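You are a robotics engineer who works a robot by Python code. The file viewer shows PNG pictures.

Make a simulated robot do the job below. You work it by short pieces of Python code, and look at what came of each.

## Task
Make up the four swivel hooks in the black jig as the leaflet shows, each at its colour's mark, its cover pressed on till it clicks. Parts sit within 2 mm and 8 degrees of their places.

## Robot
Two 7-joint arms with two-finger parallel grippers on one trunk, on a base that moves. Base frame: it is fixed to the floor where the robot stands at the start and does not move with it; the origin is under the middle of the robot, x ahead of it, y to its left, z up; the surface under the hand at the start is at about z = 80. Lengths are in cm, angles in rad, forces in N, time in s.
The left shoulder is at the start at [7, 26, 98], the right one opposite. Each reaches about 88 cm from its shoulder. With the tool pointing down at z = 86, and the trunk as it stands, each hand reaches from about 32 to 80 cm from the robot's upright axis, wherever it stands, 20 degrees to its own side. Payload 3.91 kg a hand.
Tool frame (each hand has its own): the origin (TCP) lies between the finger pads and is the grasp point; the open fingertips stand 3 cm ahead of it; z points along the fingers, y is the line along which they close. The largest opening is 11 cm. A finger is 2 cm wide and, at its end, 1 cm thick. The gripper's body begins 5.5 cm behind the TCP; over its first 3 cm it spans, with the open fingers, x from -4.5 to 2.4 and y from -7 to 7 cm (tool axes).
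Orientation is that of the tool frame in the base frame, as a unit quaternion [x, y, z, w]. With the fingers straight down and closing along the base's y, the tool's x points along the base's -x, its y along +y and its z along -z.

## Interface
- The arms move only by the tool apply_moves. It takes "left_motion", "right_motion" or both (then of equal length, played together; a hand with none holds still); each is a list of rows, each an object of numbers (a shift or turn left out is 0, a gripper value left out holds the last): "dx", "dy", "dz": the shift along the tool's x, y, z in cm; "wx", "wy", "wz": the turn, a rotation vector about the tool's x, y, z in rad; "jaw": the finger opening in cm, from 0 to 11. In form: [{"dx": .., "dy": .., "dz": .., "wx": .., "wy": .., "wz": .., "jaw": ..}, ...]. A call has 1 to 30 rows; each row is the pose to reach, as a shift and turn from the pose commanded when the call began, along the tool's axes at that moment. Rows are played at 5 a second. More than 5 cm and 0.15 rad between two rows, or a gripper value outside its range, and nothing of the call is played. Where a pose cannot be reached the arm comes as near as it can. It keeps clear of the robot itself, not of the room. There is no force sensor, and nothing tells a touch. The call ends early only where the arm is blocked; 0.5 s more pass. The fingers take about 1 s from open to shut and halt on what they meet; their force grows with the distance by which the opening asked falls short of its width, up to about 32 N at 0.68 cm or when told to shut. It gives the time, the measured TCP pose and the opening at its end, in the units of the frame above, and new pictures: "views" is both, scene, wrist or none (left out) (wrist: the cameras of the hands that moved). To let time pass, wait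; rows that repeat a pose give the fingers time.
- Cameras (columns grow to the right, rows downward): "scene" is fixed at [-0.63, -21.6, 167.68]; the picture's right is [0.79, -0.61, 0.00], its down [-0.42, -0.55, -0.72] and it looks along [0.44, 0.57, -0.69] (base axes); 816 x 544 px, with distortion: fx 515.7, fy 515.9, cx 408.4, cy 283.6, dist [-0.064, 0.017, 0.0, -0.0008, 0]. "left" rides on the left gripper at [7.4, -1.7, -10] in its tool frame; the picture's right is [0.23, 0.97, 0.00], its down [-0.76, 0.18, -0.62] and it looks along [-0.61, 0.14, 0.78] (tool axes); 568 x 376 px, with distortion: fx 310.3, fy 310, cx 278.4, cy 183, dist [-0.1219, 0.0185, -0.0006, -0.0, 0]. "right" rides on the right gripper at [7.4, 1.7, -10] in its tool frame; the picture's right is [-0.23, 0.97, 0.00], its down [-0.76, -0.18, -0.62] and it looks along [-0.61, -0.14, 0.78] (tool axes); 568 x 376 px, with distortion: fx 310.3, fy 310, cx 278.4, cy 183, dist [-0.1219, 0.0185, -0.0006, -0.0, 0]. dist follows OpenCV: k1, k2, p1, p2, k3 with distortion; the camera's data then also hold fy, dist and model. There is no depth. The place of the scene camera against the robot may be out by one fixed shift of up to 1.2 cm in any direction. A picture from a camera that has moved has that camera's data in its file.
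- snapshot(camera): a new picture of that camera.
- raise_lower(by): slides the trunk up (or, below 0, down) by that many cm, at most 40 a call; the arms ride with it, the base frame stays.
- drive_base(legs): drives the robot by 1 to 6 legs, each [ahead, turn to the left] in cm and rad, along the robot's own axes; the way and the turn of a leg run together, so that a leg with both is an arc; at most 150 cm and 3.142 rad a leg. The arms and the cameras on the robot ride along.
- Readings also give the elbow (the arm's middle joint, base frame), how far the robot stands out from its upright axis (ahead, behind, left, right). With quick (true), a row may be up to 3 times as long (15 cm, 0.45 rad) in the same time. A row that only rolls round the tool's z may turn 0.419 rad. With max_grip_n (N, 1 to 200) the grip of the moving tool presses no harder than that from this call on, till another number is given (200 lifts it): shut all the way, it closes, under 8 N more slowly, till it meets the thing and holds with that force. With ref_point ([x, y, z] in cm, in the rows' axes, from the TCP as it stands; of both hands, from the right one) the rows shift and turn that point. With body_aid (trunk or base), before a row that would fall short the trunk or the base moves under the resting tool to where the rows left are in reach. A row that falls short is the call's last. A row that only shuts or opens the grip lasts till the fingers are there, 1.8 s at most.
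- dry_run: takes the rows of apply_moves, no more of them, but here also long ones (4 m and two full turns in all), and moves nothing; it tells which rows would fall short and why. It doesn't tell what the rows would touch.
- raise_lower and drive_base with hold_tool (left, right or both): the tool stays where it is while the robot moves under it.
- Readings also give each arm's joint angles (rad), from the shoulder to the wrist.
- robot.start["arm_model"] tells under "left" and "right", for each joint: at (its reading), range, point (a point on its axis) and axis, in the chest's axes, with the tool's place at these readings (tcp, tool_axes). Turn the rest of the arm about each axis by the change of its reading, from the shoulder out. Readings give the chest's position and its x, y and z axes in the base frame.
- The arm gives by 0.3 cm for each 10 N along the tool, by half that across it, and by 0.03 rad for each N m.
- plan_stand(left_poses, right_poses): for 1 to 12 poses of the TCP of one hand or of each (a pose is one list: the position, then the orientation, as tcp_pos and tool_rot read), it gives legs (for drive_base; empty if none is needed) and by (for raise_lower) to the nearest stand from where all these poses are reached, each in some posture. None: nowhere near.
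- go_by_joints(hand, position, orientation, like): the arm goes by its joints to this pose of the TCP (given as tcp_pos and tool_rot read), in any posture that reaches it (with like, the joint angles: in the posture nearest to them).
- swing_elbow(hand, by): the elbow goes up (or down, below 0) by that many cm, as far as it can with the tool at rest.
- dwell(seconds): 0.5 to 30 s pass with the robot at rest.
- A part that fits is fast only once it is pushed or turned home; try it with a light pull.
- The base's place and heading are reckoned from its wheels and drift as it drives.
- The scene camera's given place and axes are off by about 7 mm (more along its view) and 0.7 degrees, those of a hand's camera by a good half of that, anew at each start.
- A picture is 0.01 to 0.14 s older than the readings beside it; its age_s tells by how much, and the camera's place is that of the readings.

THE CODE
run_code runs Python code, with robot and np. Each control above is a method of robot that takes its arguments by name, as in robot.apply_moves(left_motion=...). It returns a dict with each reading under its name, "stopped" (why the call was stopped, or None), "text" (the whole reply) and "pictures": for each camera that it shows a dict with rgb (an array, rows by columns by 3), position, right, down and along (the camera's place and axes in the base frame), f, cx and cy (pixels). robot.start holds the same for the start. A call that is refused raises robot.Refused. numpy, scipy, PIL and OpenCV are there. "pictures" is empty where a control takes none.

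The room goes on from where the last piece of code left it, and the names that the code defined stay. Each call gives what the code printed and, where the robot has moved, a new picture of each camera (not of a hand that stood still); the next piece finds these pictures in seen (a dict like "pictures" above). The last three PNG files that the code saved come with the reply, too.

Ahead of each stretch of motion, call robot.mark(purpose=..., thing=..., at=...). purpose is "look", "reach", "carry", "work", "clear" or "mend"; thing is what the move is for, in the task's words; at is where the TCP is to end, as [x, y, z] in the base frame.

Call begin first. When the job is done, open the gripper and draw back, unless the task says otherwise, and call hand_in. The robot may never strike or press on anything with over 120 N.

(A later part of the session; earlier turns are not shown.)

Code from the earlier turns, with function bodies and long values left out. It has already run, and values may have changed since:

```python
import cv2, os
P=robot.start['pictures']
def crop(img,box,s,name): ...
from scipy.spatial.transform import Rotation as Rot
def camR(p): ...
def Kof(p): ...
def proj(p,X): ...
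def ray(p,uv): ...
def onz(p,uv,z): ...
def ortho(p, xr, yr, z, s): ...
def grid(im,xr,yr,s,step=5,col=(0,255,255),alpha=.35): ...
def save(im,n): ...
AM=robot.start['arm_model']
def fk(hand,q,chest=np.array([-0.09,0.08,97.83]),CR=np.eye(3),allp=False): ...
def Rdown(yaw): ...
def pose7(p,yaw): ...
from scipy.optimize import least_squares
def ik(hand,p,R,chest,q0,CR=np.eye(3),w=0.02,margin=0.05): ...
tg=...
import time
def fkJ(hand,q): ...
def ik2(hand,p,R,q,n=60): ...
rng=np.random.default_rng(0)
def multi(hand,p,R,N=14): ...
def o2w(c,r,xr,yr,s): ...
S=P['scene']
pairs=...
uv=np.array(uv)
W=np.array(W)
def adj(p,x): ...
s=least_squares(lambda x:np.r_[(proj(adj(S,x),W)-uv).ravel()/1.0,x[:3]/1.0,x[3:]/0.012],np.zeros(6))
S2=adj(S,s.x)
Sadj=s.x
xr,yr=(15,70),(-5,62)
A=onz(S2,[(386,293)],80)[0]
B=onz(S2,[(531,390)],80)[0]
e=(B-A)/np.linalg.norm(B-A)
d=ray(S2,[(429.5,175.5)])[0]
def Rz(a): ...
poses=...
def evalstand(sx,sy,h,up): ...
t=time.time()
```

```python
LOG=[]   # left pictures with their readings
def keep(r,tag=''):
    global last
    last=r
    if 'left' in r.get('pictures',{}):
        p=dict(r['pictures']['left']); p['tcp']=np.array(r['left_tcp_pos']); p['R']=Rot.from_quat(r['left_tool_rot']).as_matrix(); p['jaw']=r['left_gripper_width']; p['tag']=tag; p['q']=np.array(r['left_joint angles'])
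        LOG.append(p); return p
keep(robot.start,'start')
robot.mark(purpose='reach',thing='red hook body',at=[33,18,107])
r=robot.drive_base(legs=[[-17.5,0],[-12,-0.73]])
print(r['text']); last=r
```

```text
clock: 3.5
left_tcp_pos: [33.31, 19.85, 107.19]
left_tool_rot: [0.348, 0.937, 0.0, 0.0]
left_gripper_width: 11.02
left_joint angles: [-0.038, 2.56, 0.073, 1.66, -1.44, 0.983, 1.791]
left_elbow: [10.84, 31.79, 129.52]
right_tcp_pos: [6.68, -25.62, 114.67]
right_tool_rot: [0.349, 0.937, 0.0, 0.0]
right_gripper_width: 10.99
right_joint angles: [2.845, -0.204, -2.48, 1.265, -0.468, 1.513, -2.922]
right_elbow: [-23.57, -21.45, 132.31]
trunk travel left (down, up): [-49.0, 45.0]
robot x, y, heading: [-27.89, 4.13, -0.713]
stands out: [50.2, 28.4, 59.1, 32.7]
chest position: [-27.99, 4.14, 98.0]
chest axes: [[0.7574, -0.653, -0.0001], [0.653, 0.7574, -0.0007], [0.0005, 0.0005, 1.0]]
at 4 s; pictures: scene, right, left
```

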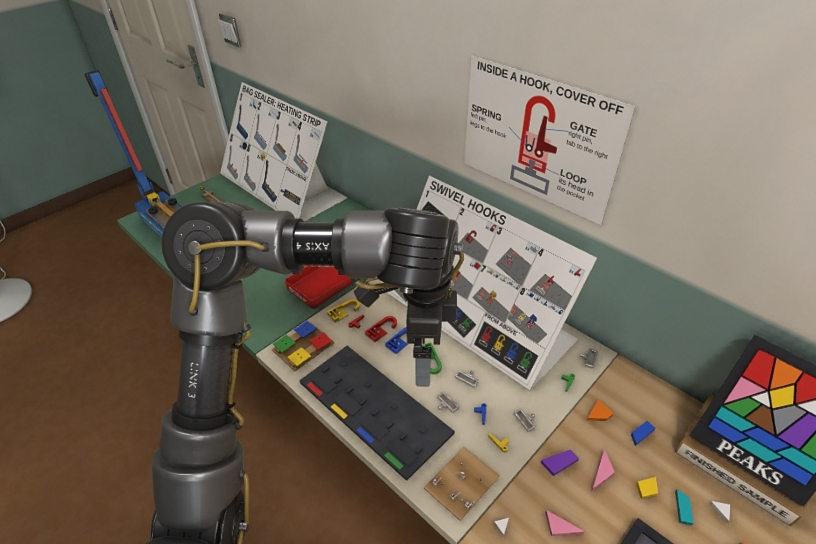

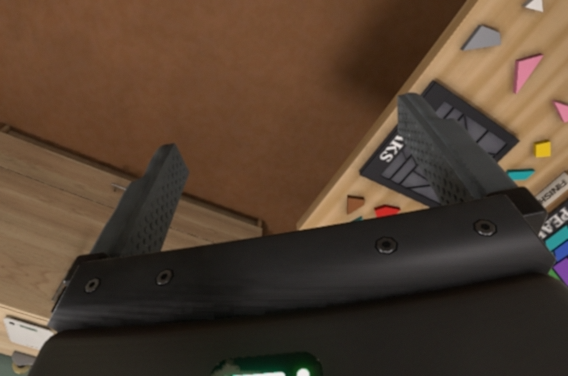

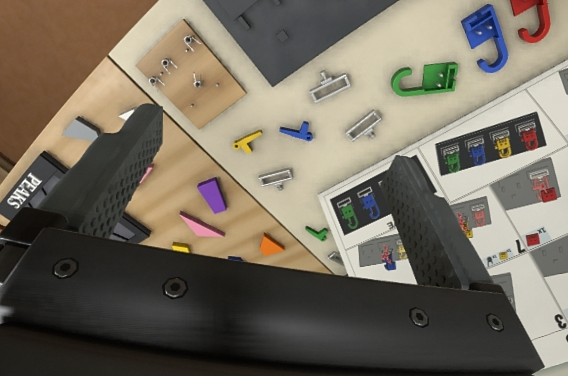

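```python
def snapL(tag=''):
    r=robot.snapshot(camera='left')
    if 'left_tcp_pos' not in r:
        for k in last:
            if k not in r: r[k]=last[k]
    return keep(r,tag)
p=snapL('after drive'); print({k:v for k,v in p.items() if k!='rgb'})
crop(p['rgb'],(125,10,265,140),8,'a.png')
S3=adj(seen['scene'],Sadj)
xr,yr=(18,82),(0,62)
save(grid(ortho(S3,xr,yr,80,18),xr,yr,18),'b.png')
crop(seen['scene']['rgb'],(400,170,620,400),5,'c.png')
```

```text
{'position': array([ 26.78,  23.56, 117.23]), 'right': array([0.46, 0.89, 0.  ]), 'down': array([ 0.69, -0.36,  0.62]), 'along': array([ 0.55, -0.29, -0.78]), 'f': 310.3, 'cx': 278.4, 'cy': 183.0, 'fy': 310.0, 'dist': array([-0.12,  0.02, -0.  , -0.  ,  0.  ]), 'model': 'radial', 'age_s': 0.046, 'tcp': array([ 33.31,  19.85, 107.19]), 'R': array([[-0.76,  0.65,  0.  ],
       [ 0.65,  0.76,  0.  ],
       [ 0.  ,  0.  , -1.  ]]), 'jaw': 11.02, 'tag': 'after drive', 'q': array([-0.04,  2.56,  0.07,  1.66, -1.44,  0.98,  1.79])}
at 4 s; pictures: a.png, b.png, c.png
```

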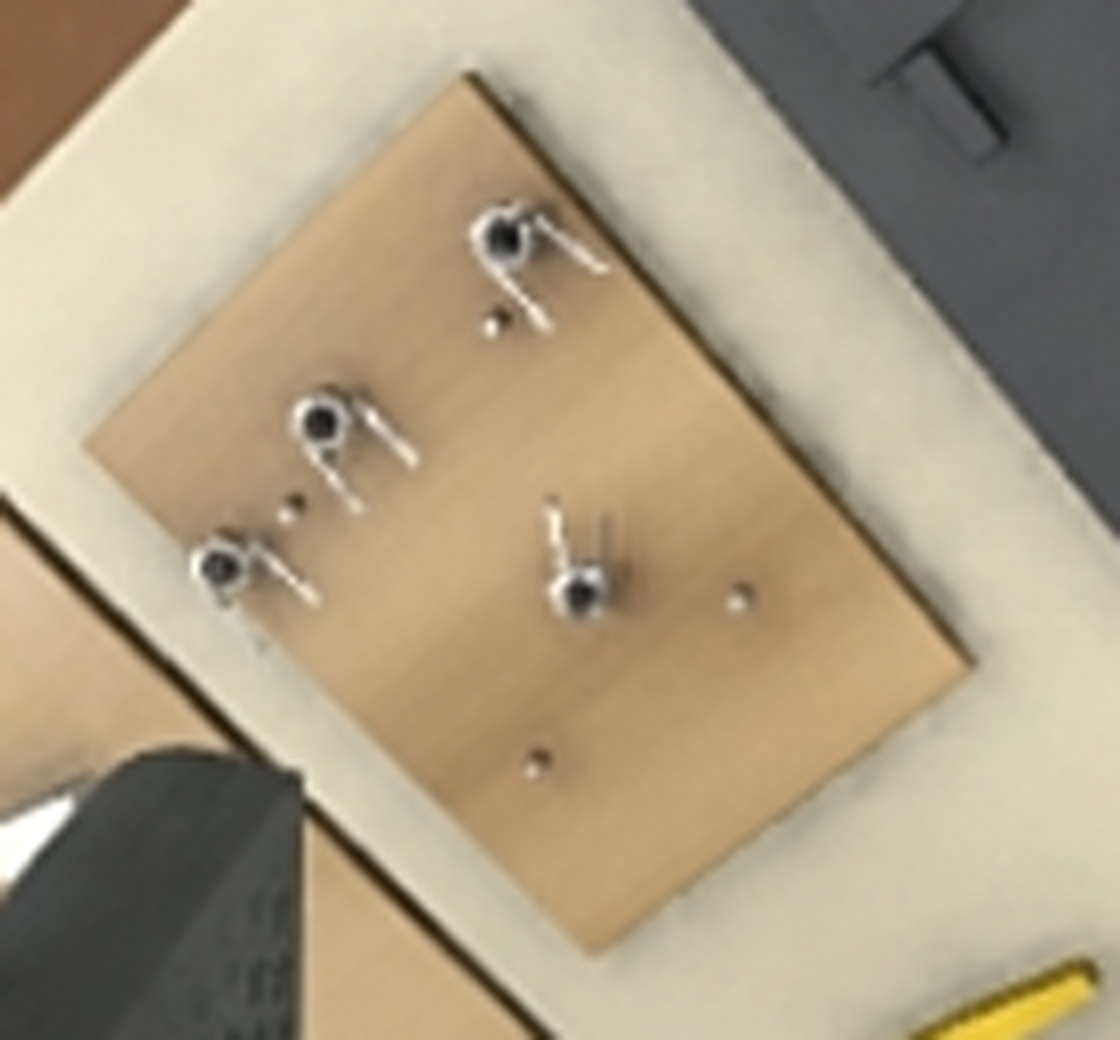

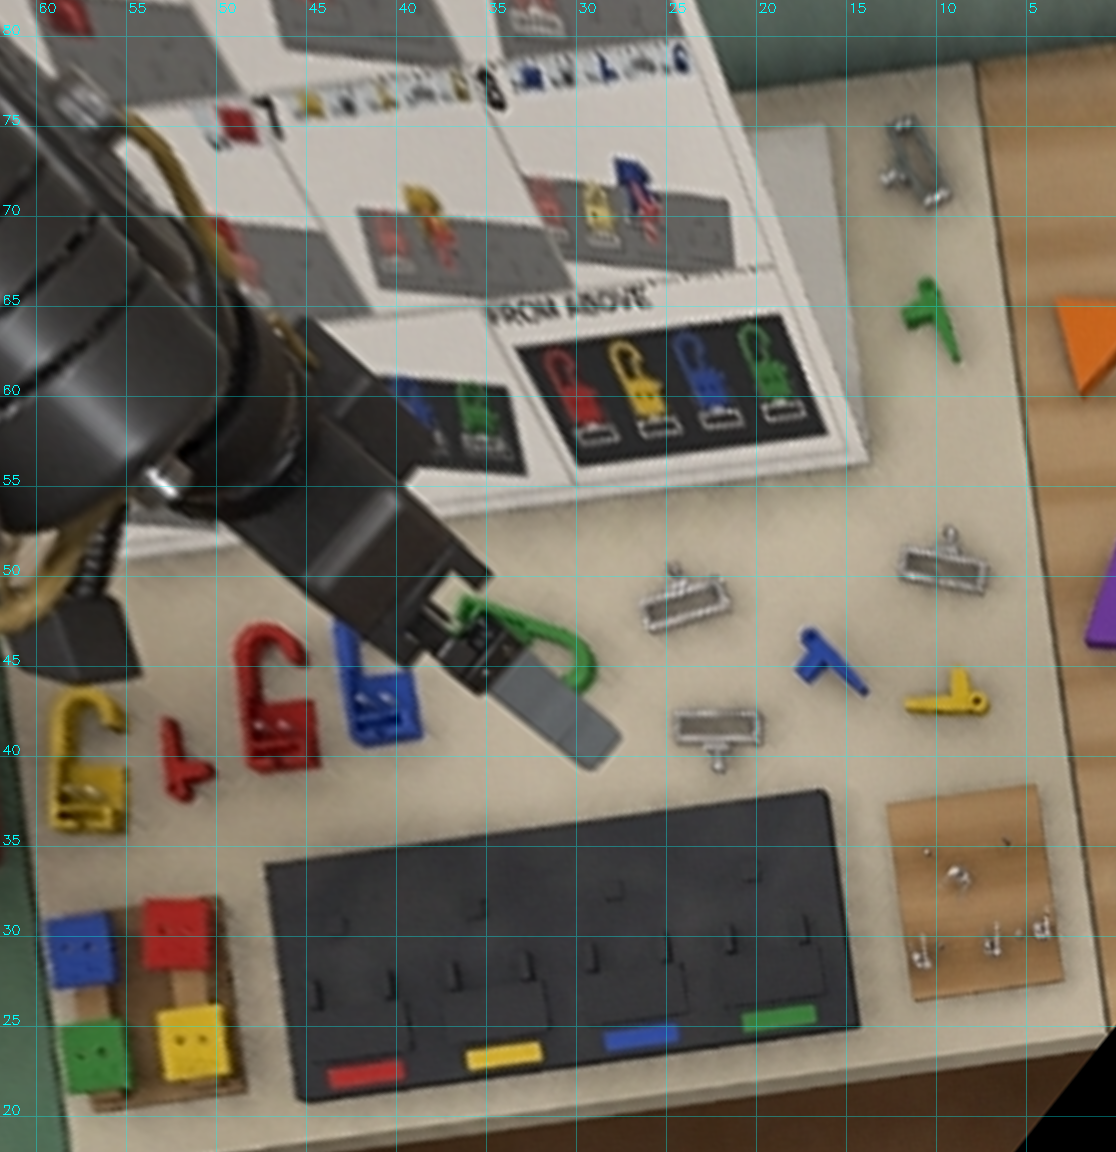

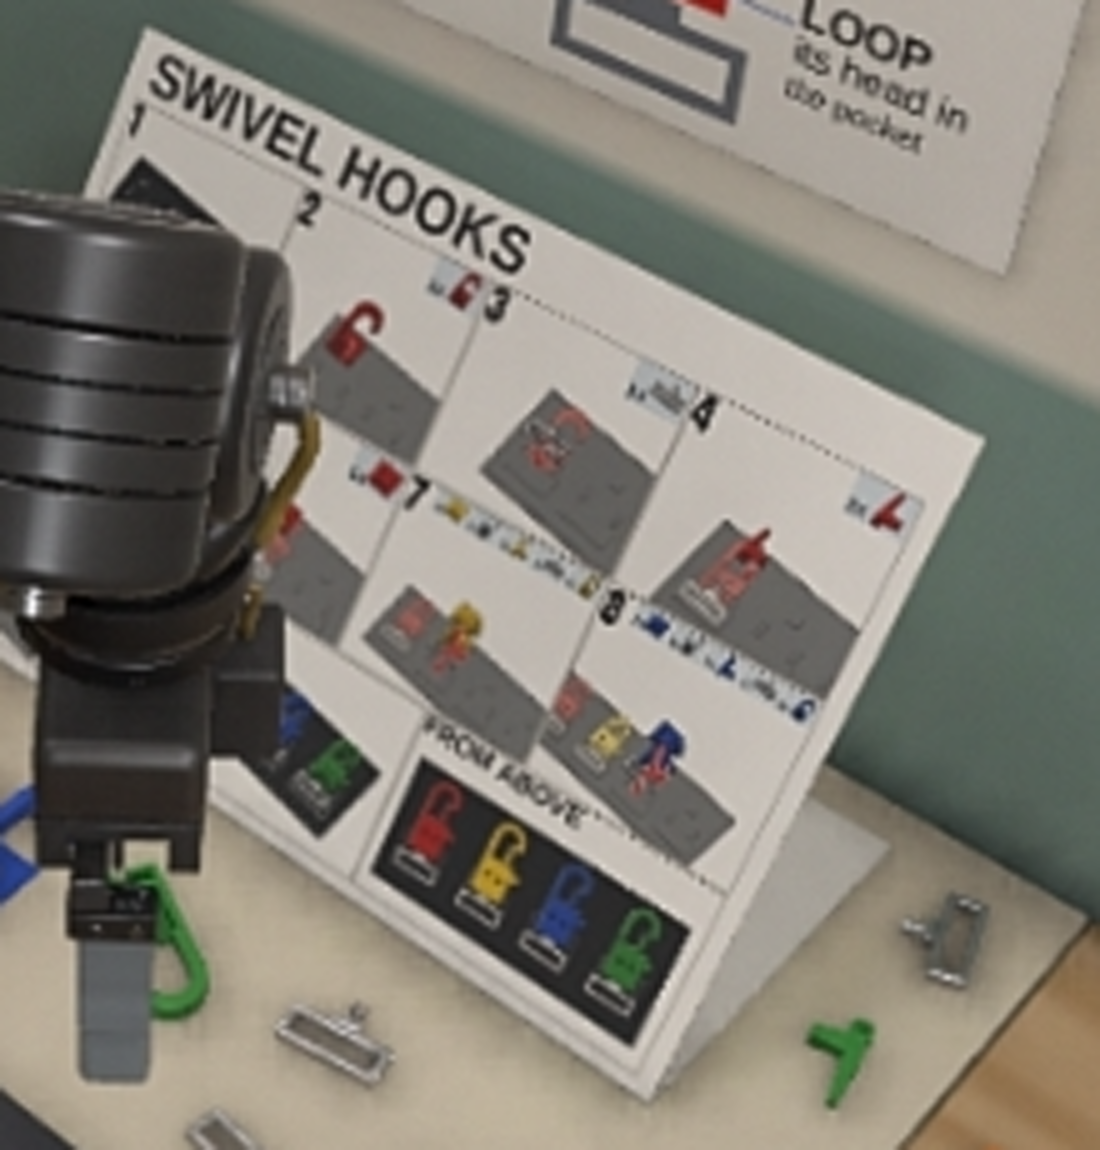

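```python
from scipy.spatial.transform import Slerp
def cur():
    return np.array(last['left_tcp_pos']),Rot.from_quat(last['left_tool_rot']).as_matrix()
def yawof(R): return np.degrees(np.arctan2(-R[1,0],-R[0,0]))
def mkrows(wps,v=3.5,w=0.14,jaw=None,jfrac=(0,1),rnd=2.0,vend=None,start=None):
    """wps: list of (pos,R). Rounded path, eased; rows relative to the measured pose"""
    p0,R0=cur() if start is None else start
    ps=[p0]+[np.array(a,float) for a,_ in wps]; Rs=[R0]+[b for _,b in wps]
    seg=[max(np.linalg.norm(ps[i+1]-ps[i])/v,np.linalg.norm(Rot.from_matrix(Rs[i].T@Rs[i+1]).as_rotvec())/w,1e-3) for i in range(len(wps))]
    s=np.r_[0,np.cumsum(seg)]; L=s[-1]
    n=int(np.ceil(L))+(1 if L>2 else 0); n=max(n,1)
    if n>=3:
        wts=np.ones(n); wts[0]=0.6; wts[-1]=0.4
    else: wts=np.ones(n)
    u=np.cumsum(wts)/wts.sum()*L; u[-1]=L
    sl=Slerp(s,Rot.from_matrix(np.array(Rs))); ps=np.array(ps)
    rows=[]; j0=last['left_gripper_width']
    for k,t in enumerate(u):
        h=min(0.5*rnd,t,L-t)
        tt=np.linspace(t-h,t+h,9)
        p=np.array([np.interp(tt,s,ps[:,i]).mean() for i in range(3)])
        R=sl(min(t,L)).as_matrix()
        d=R0.T@(p-p0); rv=Rot.from_matrix(R0.T@R).as_rotvec()
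        row=dict(dx=d[0],dy=d[1],dz=d[2],wx=rv[0],wy=rv[1],wz=rv[2])
        if jaw is not None:
            f=np.clip(((k+1)/n-jfrac[0])/(jfrac[1]-jfrac[0]),0,1)
            if f>0: row['jaw']=float(np.clip(jaw,0,11))
        rows.append({a:float(b) for a,b in row.items()})
    return rows
def show(r):
    R=Rot.from_quat(r['left_tool_rot']).as_matrix()
    print('t',r['clock'],'stopped',r['stopped'],'tcp',r['left_tcp_pos'],'yaw %.2f'%yawof(R),'z',np.round(R[:,2],4).tolist(),'jaw',r['left_gripper_width'],'q',r['left_joint angles'],'chest z',r['chest position'][2])
def go(wps,tag='',grip=None,views='wrist',**kw):
    rows=mkrows(wps,**kw); assert len(rows)<=30,len(rows)
    ex={} if grip is None else dict(max_grip_n=grip)
    r=robot.apply_moves(left_motion=rows,views=views,**ex); show(r)
    if r['stopped']: print(r['text'])
    return keep(r,tag)
def dry(wps,**kw):
    rows=mkrows(wps,**kw); print(len(rows),robot.dry_run(left_motion=rows)['text'])
dry([((37,30,100),Rdown(-120)),((39,41,94),Rdown(-170)),((40,46,88),Rdown(-177))])
```

```text
20 every row is in reach
at 4 s; pictures: scene
```

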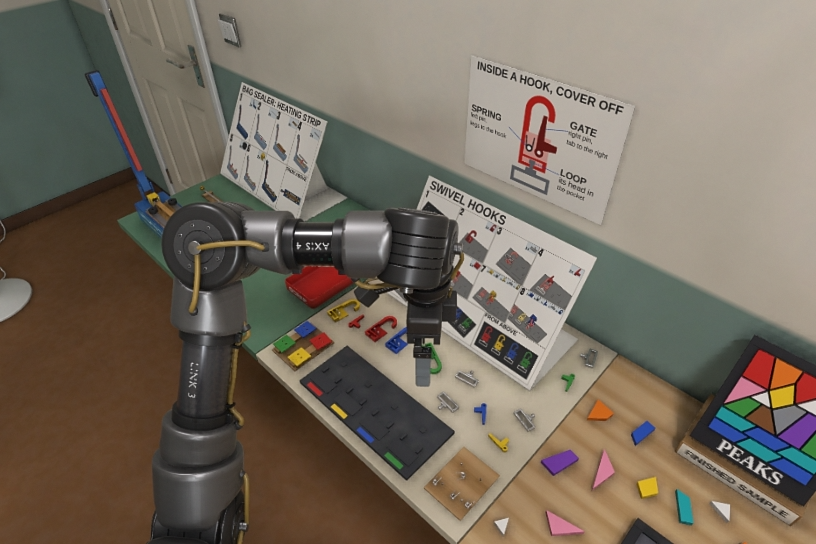

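```python
robot.mark(purpose='reach',thing='red hook body',at=[40,46,90])
p1=go([((35,30,99),Rdown(-125))],'way1')
p2=go([((37,40,94),Rdown(-165))],'way2')
save(cv2.resize(p1['rgb'],None,fx=2.2,fy=2.2,interpolation=cv2.INTER_CUBIC),'a.png')
save(cv2.resize(p2['rgb'],None,fx=2.2,fy=2.2,interpolation=cv2.INTER_CUBIC),'b.png')
```

```text
t 6.3 stopped None tcp [35.14, 30.03, 98.87] yaw -124.97 z [0.0001, -0.0045, -1.0] jaw 11.02 q [0.099, 2.47, -0.337, 1.782, -1.148, 0.833, 0.295] chest z 98.05
t 8.1 stopped None tcp [36.93, 40.04, 94.2] yaw -165.05 z [-0.0005, 0.004, -1.0] jaw 11.02 q [0.131, 2.386, -0.62, 1.641, -1.08, 0.773, -0.648] chest z 97.99
at 8 s; pictures: scene, left, a.png, b.png
```

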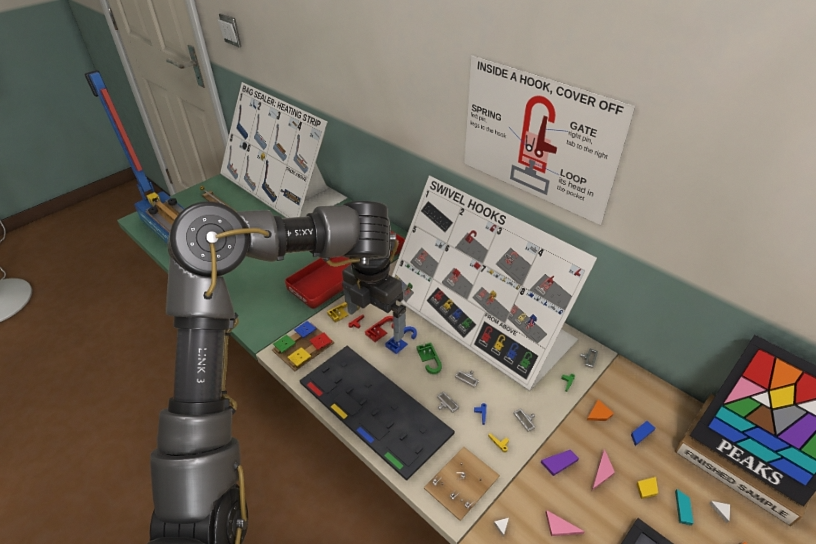

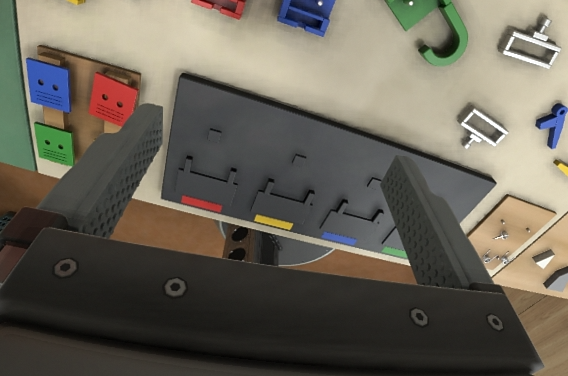

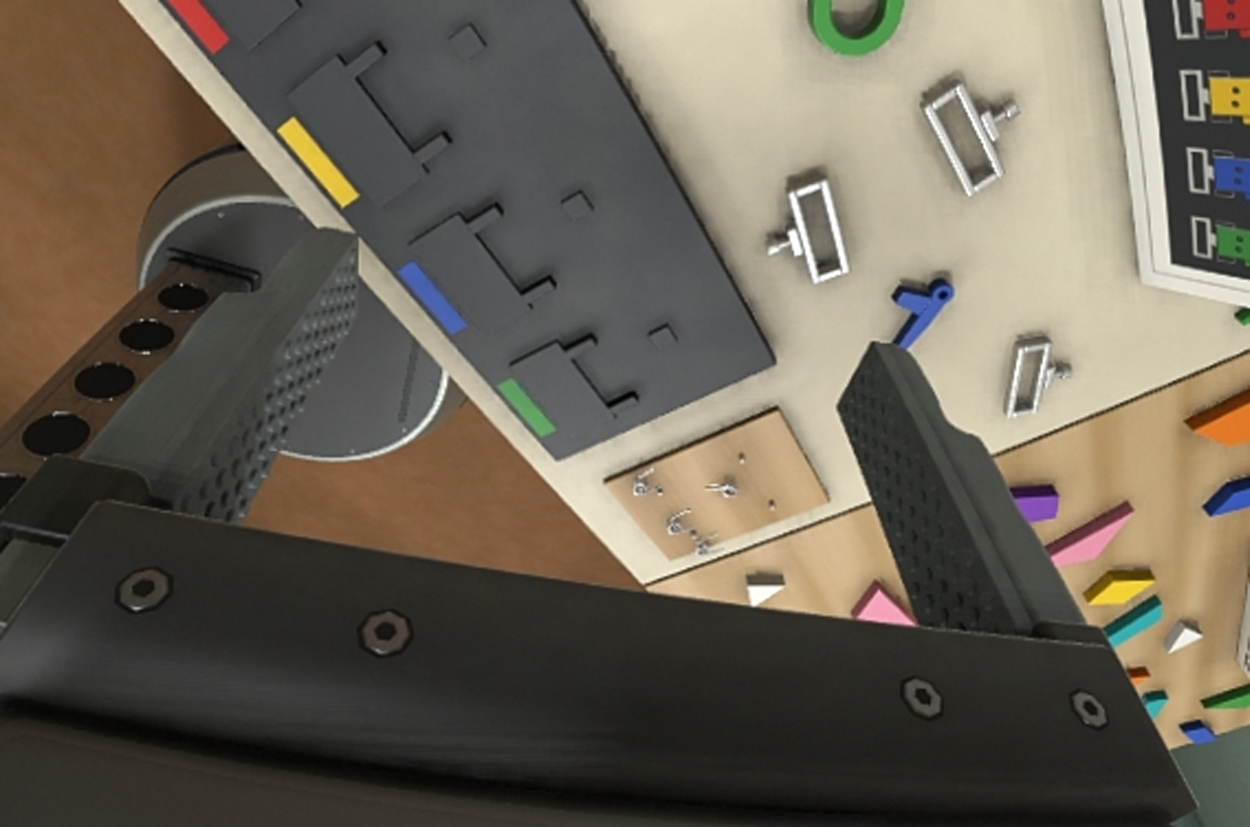

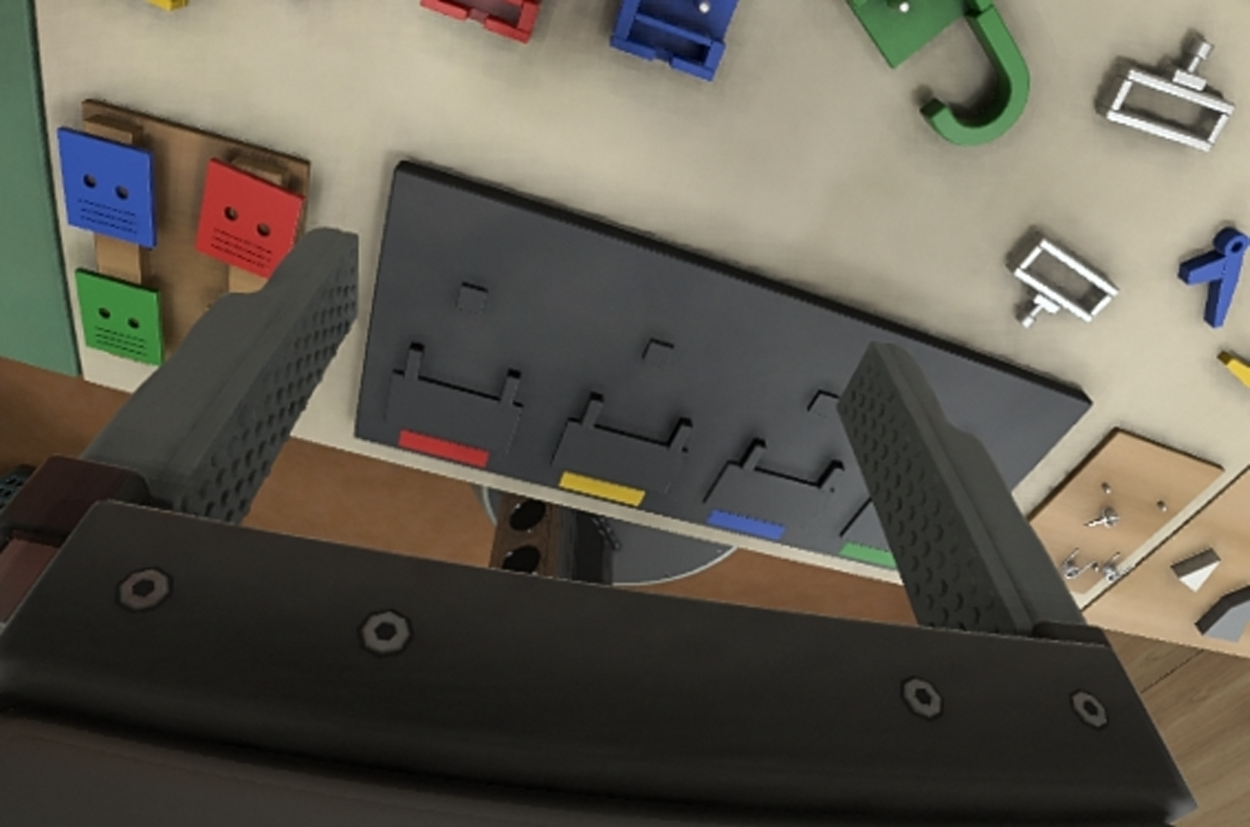

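```python
print(onz(p2,[(527/2.2,41/2.2),(422/2.2,3/2.2)],81))
p3=go([((40.5,46.2,88),Rdown(-177))],'above red body',jaw=5.0)
save(cv2.resize(p3['rgb'],None,fx=2.2,fy=2.2,interpolation=cv2.INTER_CUBIC),'a.png')
```

```text
[[39.02 44.28 81.  ]
 [38.57 47.64 81.  ]]
t 9.3 stopped None tcp [40.54, 46.09, 87.92] yaw -176.91 z [-0.0021, 0.0039, -1.0] jaw 4.96 q [0.024, 2.251, -0.752, 1.436, -0.948, 0.763, -0.969] chest z 97.99
at 9 s; pictures: scene, left, a.png
```

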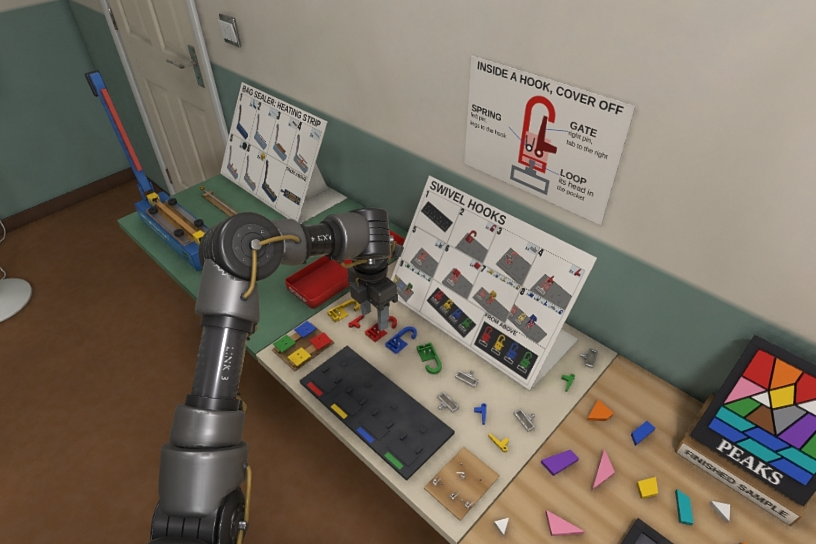

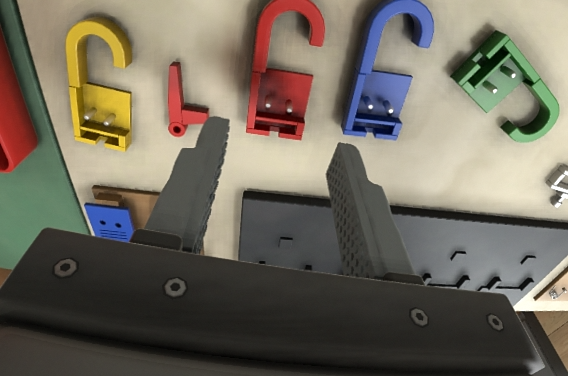

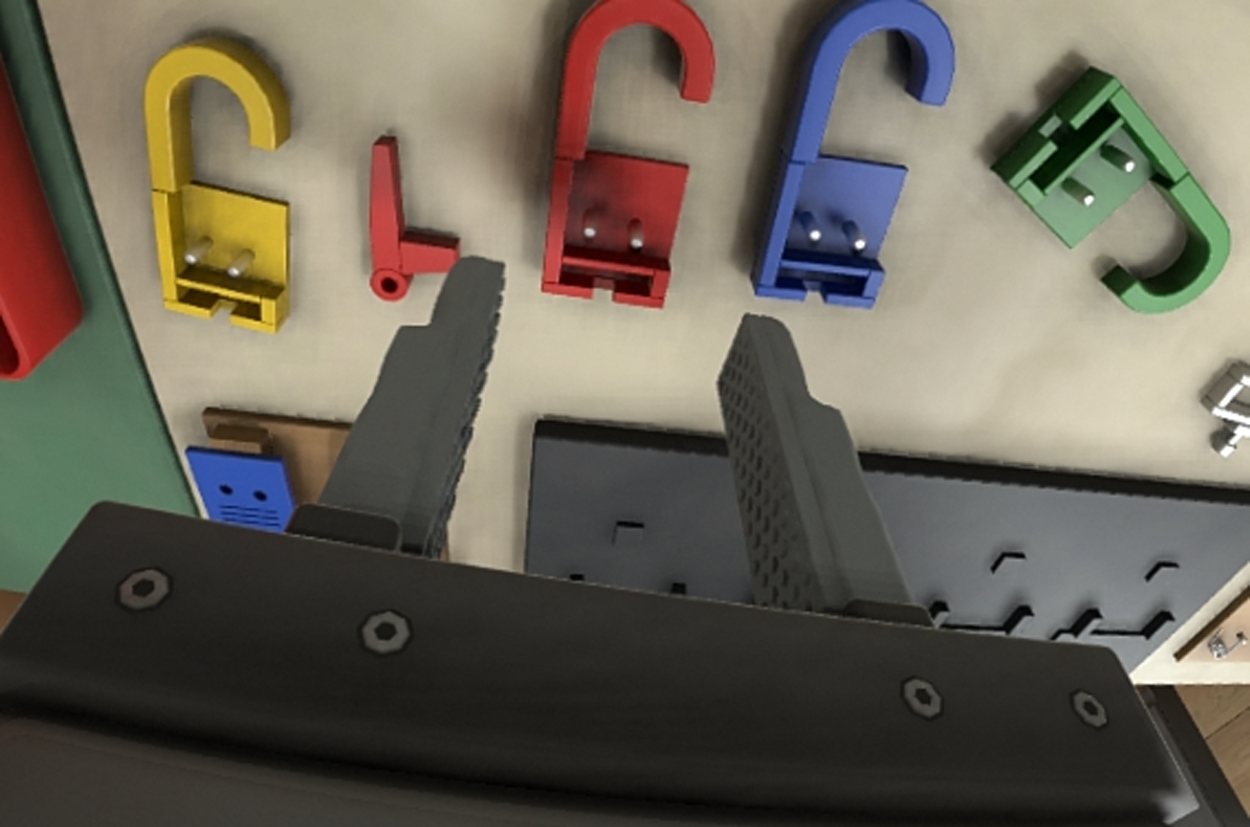

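```python
def zoom(p,box,s=8,step=10,marks=None,gain=1.0,gamma=1.0,lines=None,gridon=True):
    img=p['rgb'] if isinstance(p,dict) else p
    x0,y0,x1,y1=[int(round(b)) for b in box]
    M=np.array([[s,0,-x0*s],[0,s,-y0*s]],float)   # pixel centre u -> (u-x0)*s
    c=cv2.warpAffine(img,M,((x1-x0)*s,(y1-y0)*s),flags=cv2.INTER_CUBIC)
    if gain!=1 or gamma!=1: c=np.clip(255*(c/255.*gain)**gamma,0,255).astype(np.uint8)
    if gridon:
      for x in range(int(np.ceil(x0/step))*step,x1,step):
        cv2.line(c,((x-x0)*s,0),((x-x0)*s,8),(0,255,255),1); cv2.putText(c,str(x),((x-x0)*s+2,20),0,.4,(0,255,255),1)
      for y in range(int(np.ceil(y0/step))*step,y1,step):
        cv2.line(c,(0,(y-y0)*s),(8,(y-y0)*s),(0,255,255),1); cv2.putText(c,str(y),(10,(y-y0)*s+4),0,.4,(0,255,255),1)
    if marks is not None:
        for u,v in marks: cv2.drawMarker(c,(int(round((u-x0)*s)),int(round((v-y0)*s))),(255,0,255),cv2.MARKER_CROSS,9,1)
    if lines is not None:
        for ln in lines:
            col=(0,255,255)
            if isinstance(ln,tuple): ln,col=ln
            cv2.polylines(c,[np.round((np.array(ln)-[x0,y0])*s*16).astype(np.int32)],False,col,1,cv2.LINE_AA,4)
    return c
def T2W(p,X): return np.atleast_2d(X)@p['R'].T+p['tcp']
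def fingerlines(p):
    L=[]
    for sg in(-1,1):
        y=sg*p['jaw']/2
        L.append(proj(p,T2W(p,[[1,y,0],[1,y,3],[-1,y,3],[-1,y,0]])))
        L.append(proj(p,T2W(p,[[1,y,3],[1,y+sg,3],[1,y+sg,1]])))
    return L
a=np.hstack([zoom(p3,(165,100,245,190),8,lines=fingerlines(p3),gamma=.7),zoom(p3,(315,130,395,220),8,lines=fingerlines(p3),gamma=.7)])
b=np.hstack([zoom(p2,(105,90,185,180),8,lines=fingerlines(p2),gamma=.7),zoom(p2,(365,140,445,230),8,lines=fingerlines(p2),gamma=.7)])
save(a,'a.png');save(b,'b.png')
for p in LOG: print(p['R'].T@(p['position']-p['tcp']), np.round((camR(p)@p['R']).ravel(),4).tolist())
```

```text
[  7.29  -1.58 -10.07] [0.2265, 0.974, -0.0018, -0.7625, 0.1762, -0.6225, -0.6059, 0.1423, 0.7826]
[  7.37  -1.45 -10.04] [0.2289, 0.9735, 0.0, -0.762, 0.1793, -0.6222, -0.6056, 0.1425, 0.7828]
[  7.53  -1.84 -10.02] [0.2295, 0.9733, -0.0021, -0.7612, 0.1782, -0.6235, -0.6065, 0.1447, 0.7819]
[  7.61  -1.88 -10.  ] [0.23, 0.9731, -0.0028, -0.7608, 0.1779, -0.6242, -0.6068, 0.1457, 0.7813]
[ 7.46 -1.72 -9.94] [0.2284, 0.9737, 0.0009, -0.7602, 0.1789, -0.6245, -0.6081, 0.142, 0.781]
at 9 s; pictures: a.png, b.png
```

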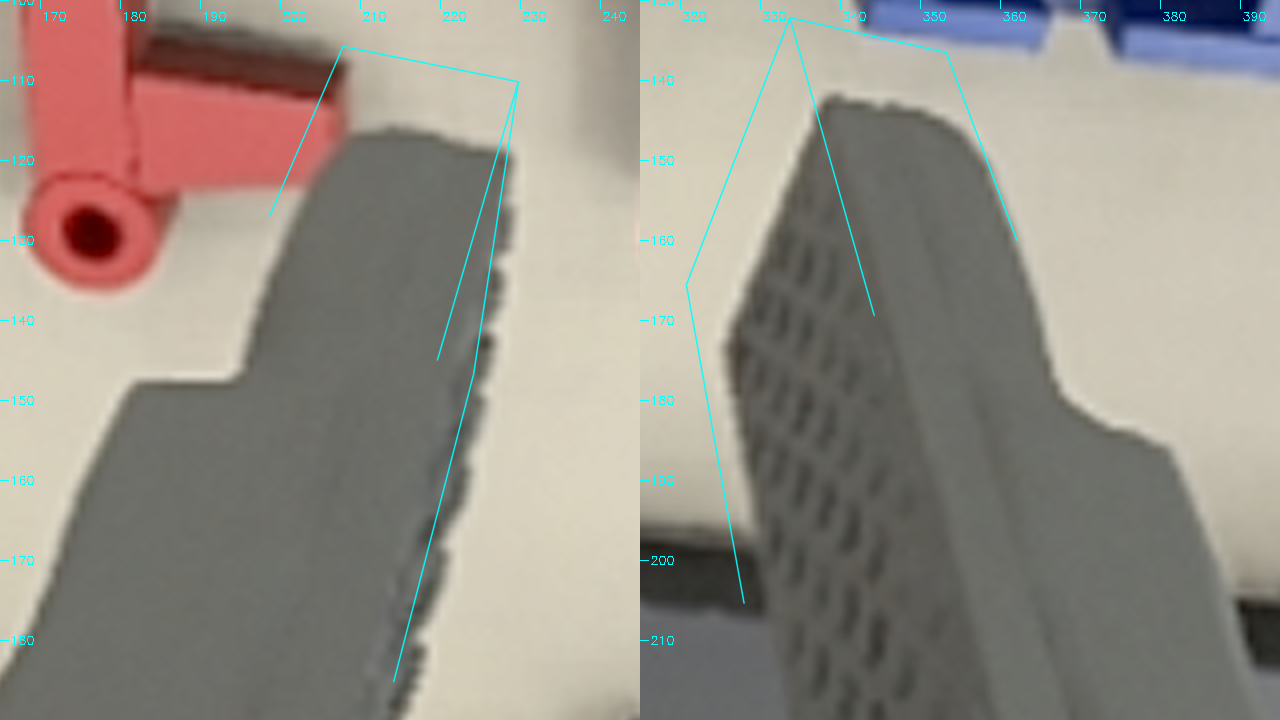

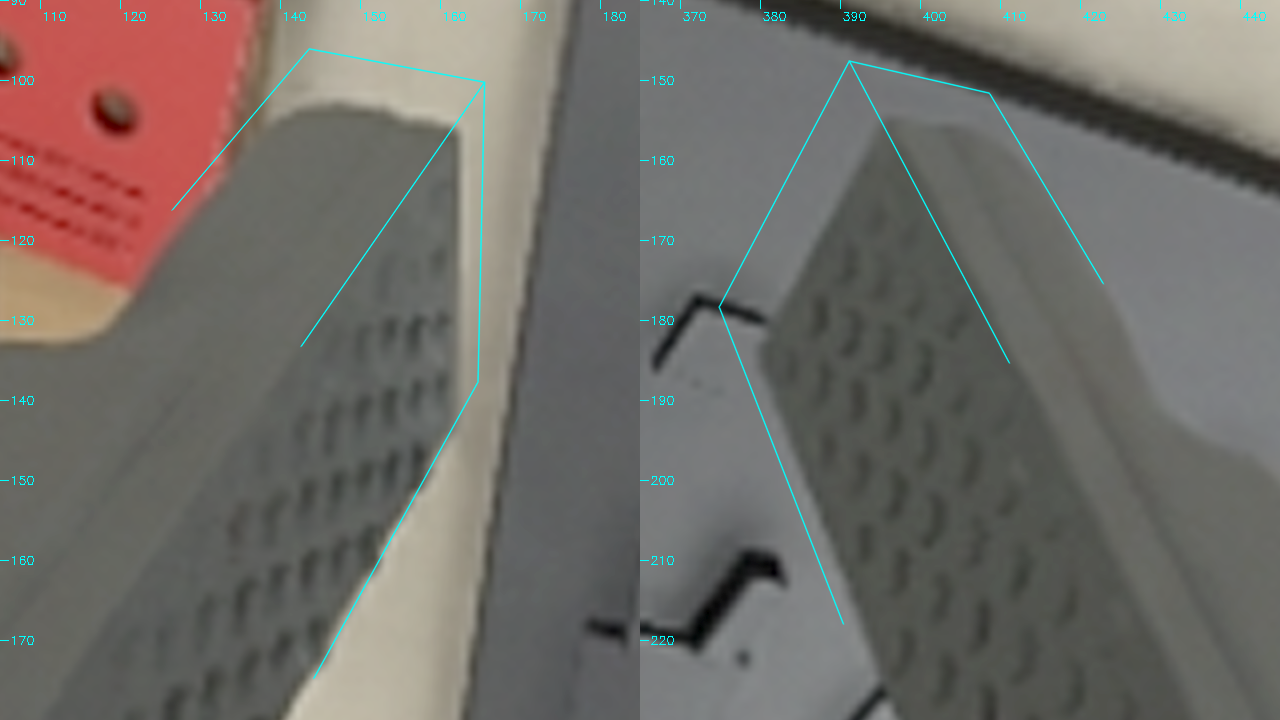

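```python
def H(p,R):
    T=np.eye(4);T[:3,:3]=R;T[:3,3]=p;return T
inv=np.linalg.inv
def vec(T): return np.r_[T[:3,3],Rot.from_matrix(T[:3,:3]).as_rotvec()]
def unvec(x): return H(x[:3],Rot.from_rotvec(x[3:6]).as_matrix())
Rc=np.array([[0.2285,0.9735,0],[-0.7615,0.1787,-0.6232],[-0.6067,0.1424,0.7821]]); U,_,Vt=np.linalg.svd(Rc); Rc=U@Vt
HE0=H([7.4,-1.7,-10],Rc.T)
def Hcam(p):
    U,_,Vt=np.linalg.svd(camR(p).T); return H(p['position'],U@Vt)
def Hm(p): return H(p['tcp'],p['R'])
tgts=[H([35,30,99],Rdown(-125)),H([37,40,94],Rdown(-165)),H([40.5,46.2,88],Rdown(-177))]
ch=[Hm(LOG[1])]
for k in range(3): ch.append(ch[-1]@inv(Hm(LOG[1+k]))@tgts[k])
np.set_printoptions(precision=3)
for k in range(4):
    p=LOG[1+k]; C=Hcam(p)@inv(HE0)
    print(k,'meas-cmd',Hm(p)[:3,3]-ch[k][:3,3],Rot.from_matrix(p['R']@ch[k][:3,:3].T).as_rotvec(),' cam-cmd',C[:3,3]-ch[k][:3,3],Rot.from_matrix(C[:3,:3]@ch[k][:3,:3].T).as_rotvec())
def sheet(items,hw=12,s=8,cols=6):
    tiles=[]
    for lab,p,(u,v) in items:
        u0,v0=int(round(u)),int(round(v))
        t=zoom(p,(u0-hw,v0-hw,u0+hw,v0+hw),s,step=5,marks=[(u,v)],gamma=.8)
        cv2.putText(t,lab,(30,2*hw*s-6),0,.5,(255,255,0),1); t[:,-1]=0;t[-1]=0; tiles.append(t)
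    while len(tiles)%cols: tiles.append(np.zeros_like(tiles[0]))
    return np.vstack([np.hstack(tiles[i:i+cols]) for i in range(0,len(tiles),cols)])
p0=LOG[1]
for n,p in zip('abc',(p0,p1,p2)): save(zoom(p,(0,0,568,290),3,step=20),n+'.png')
```

```text
0 meas-cmd [0. 0. 0.] [0. 0. 0.]  cam-cmd [0.177 0.176 0.031] [0.001 0.001 0.   ]
1 meas-cmd [ 0.14  0.03 -0.13] [-0.004 -0.     0.   ]  cam-cmd [ 0.127  0.203 -0.105] [-0.006 -0.002  0.002]
2 meas-cmd [0.066 0.049 0.026] [-0.001  0.    -0.   ]  cam-cmd [0.227 0.236 0.034] [-0.004  0.     0.001]
3 meas-cmd [ 0.106 -0.066 -0.059] [0.003 0.003 0.001]  cam-cmd [ 0.148 -0.039 -0.109] [0.004 0.004 0.001]
at 9 s; pictures: a.png, b.png, c.png
```

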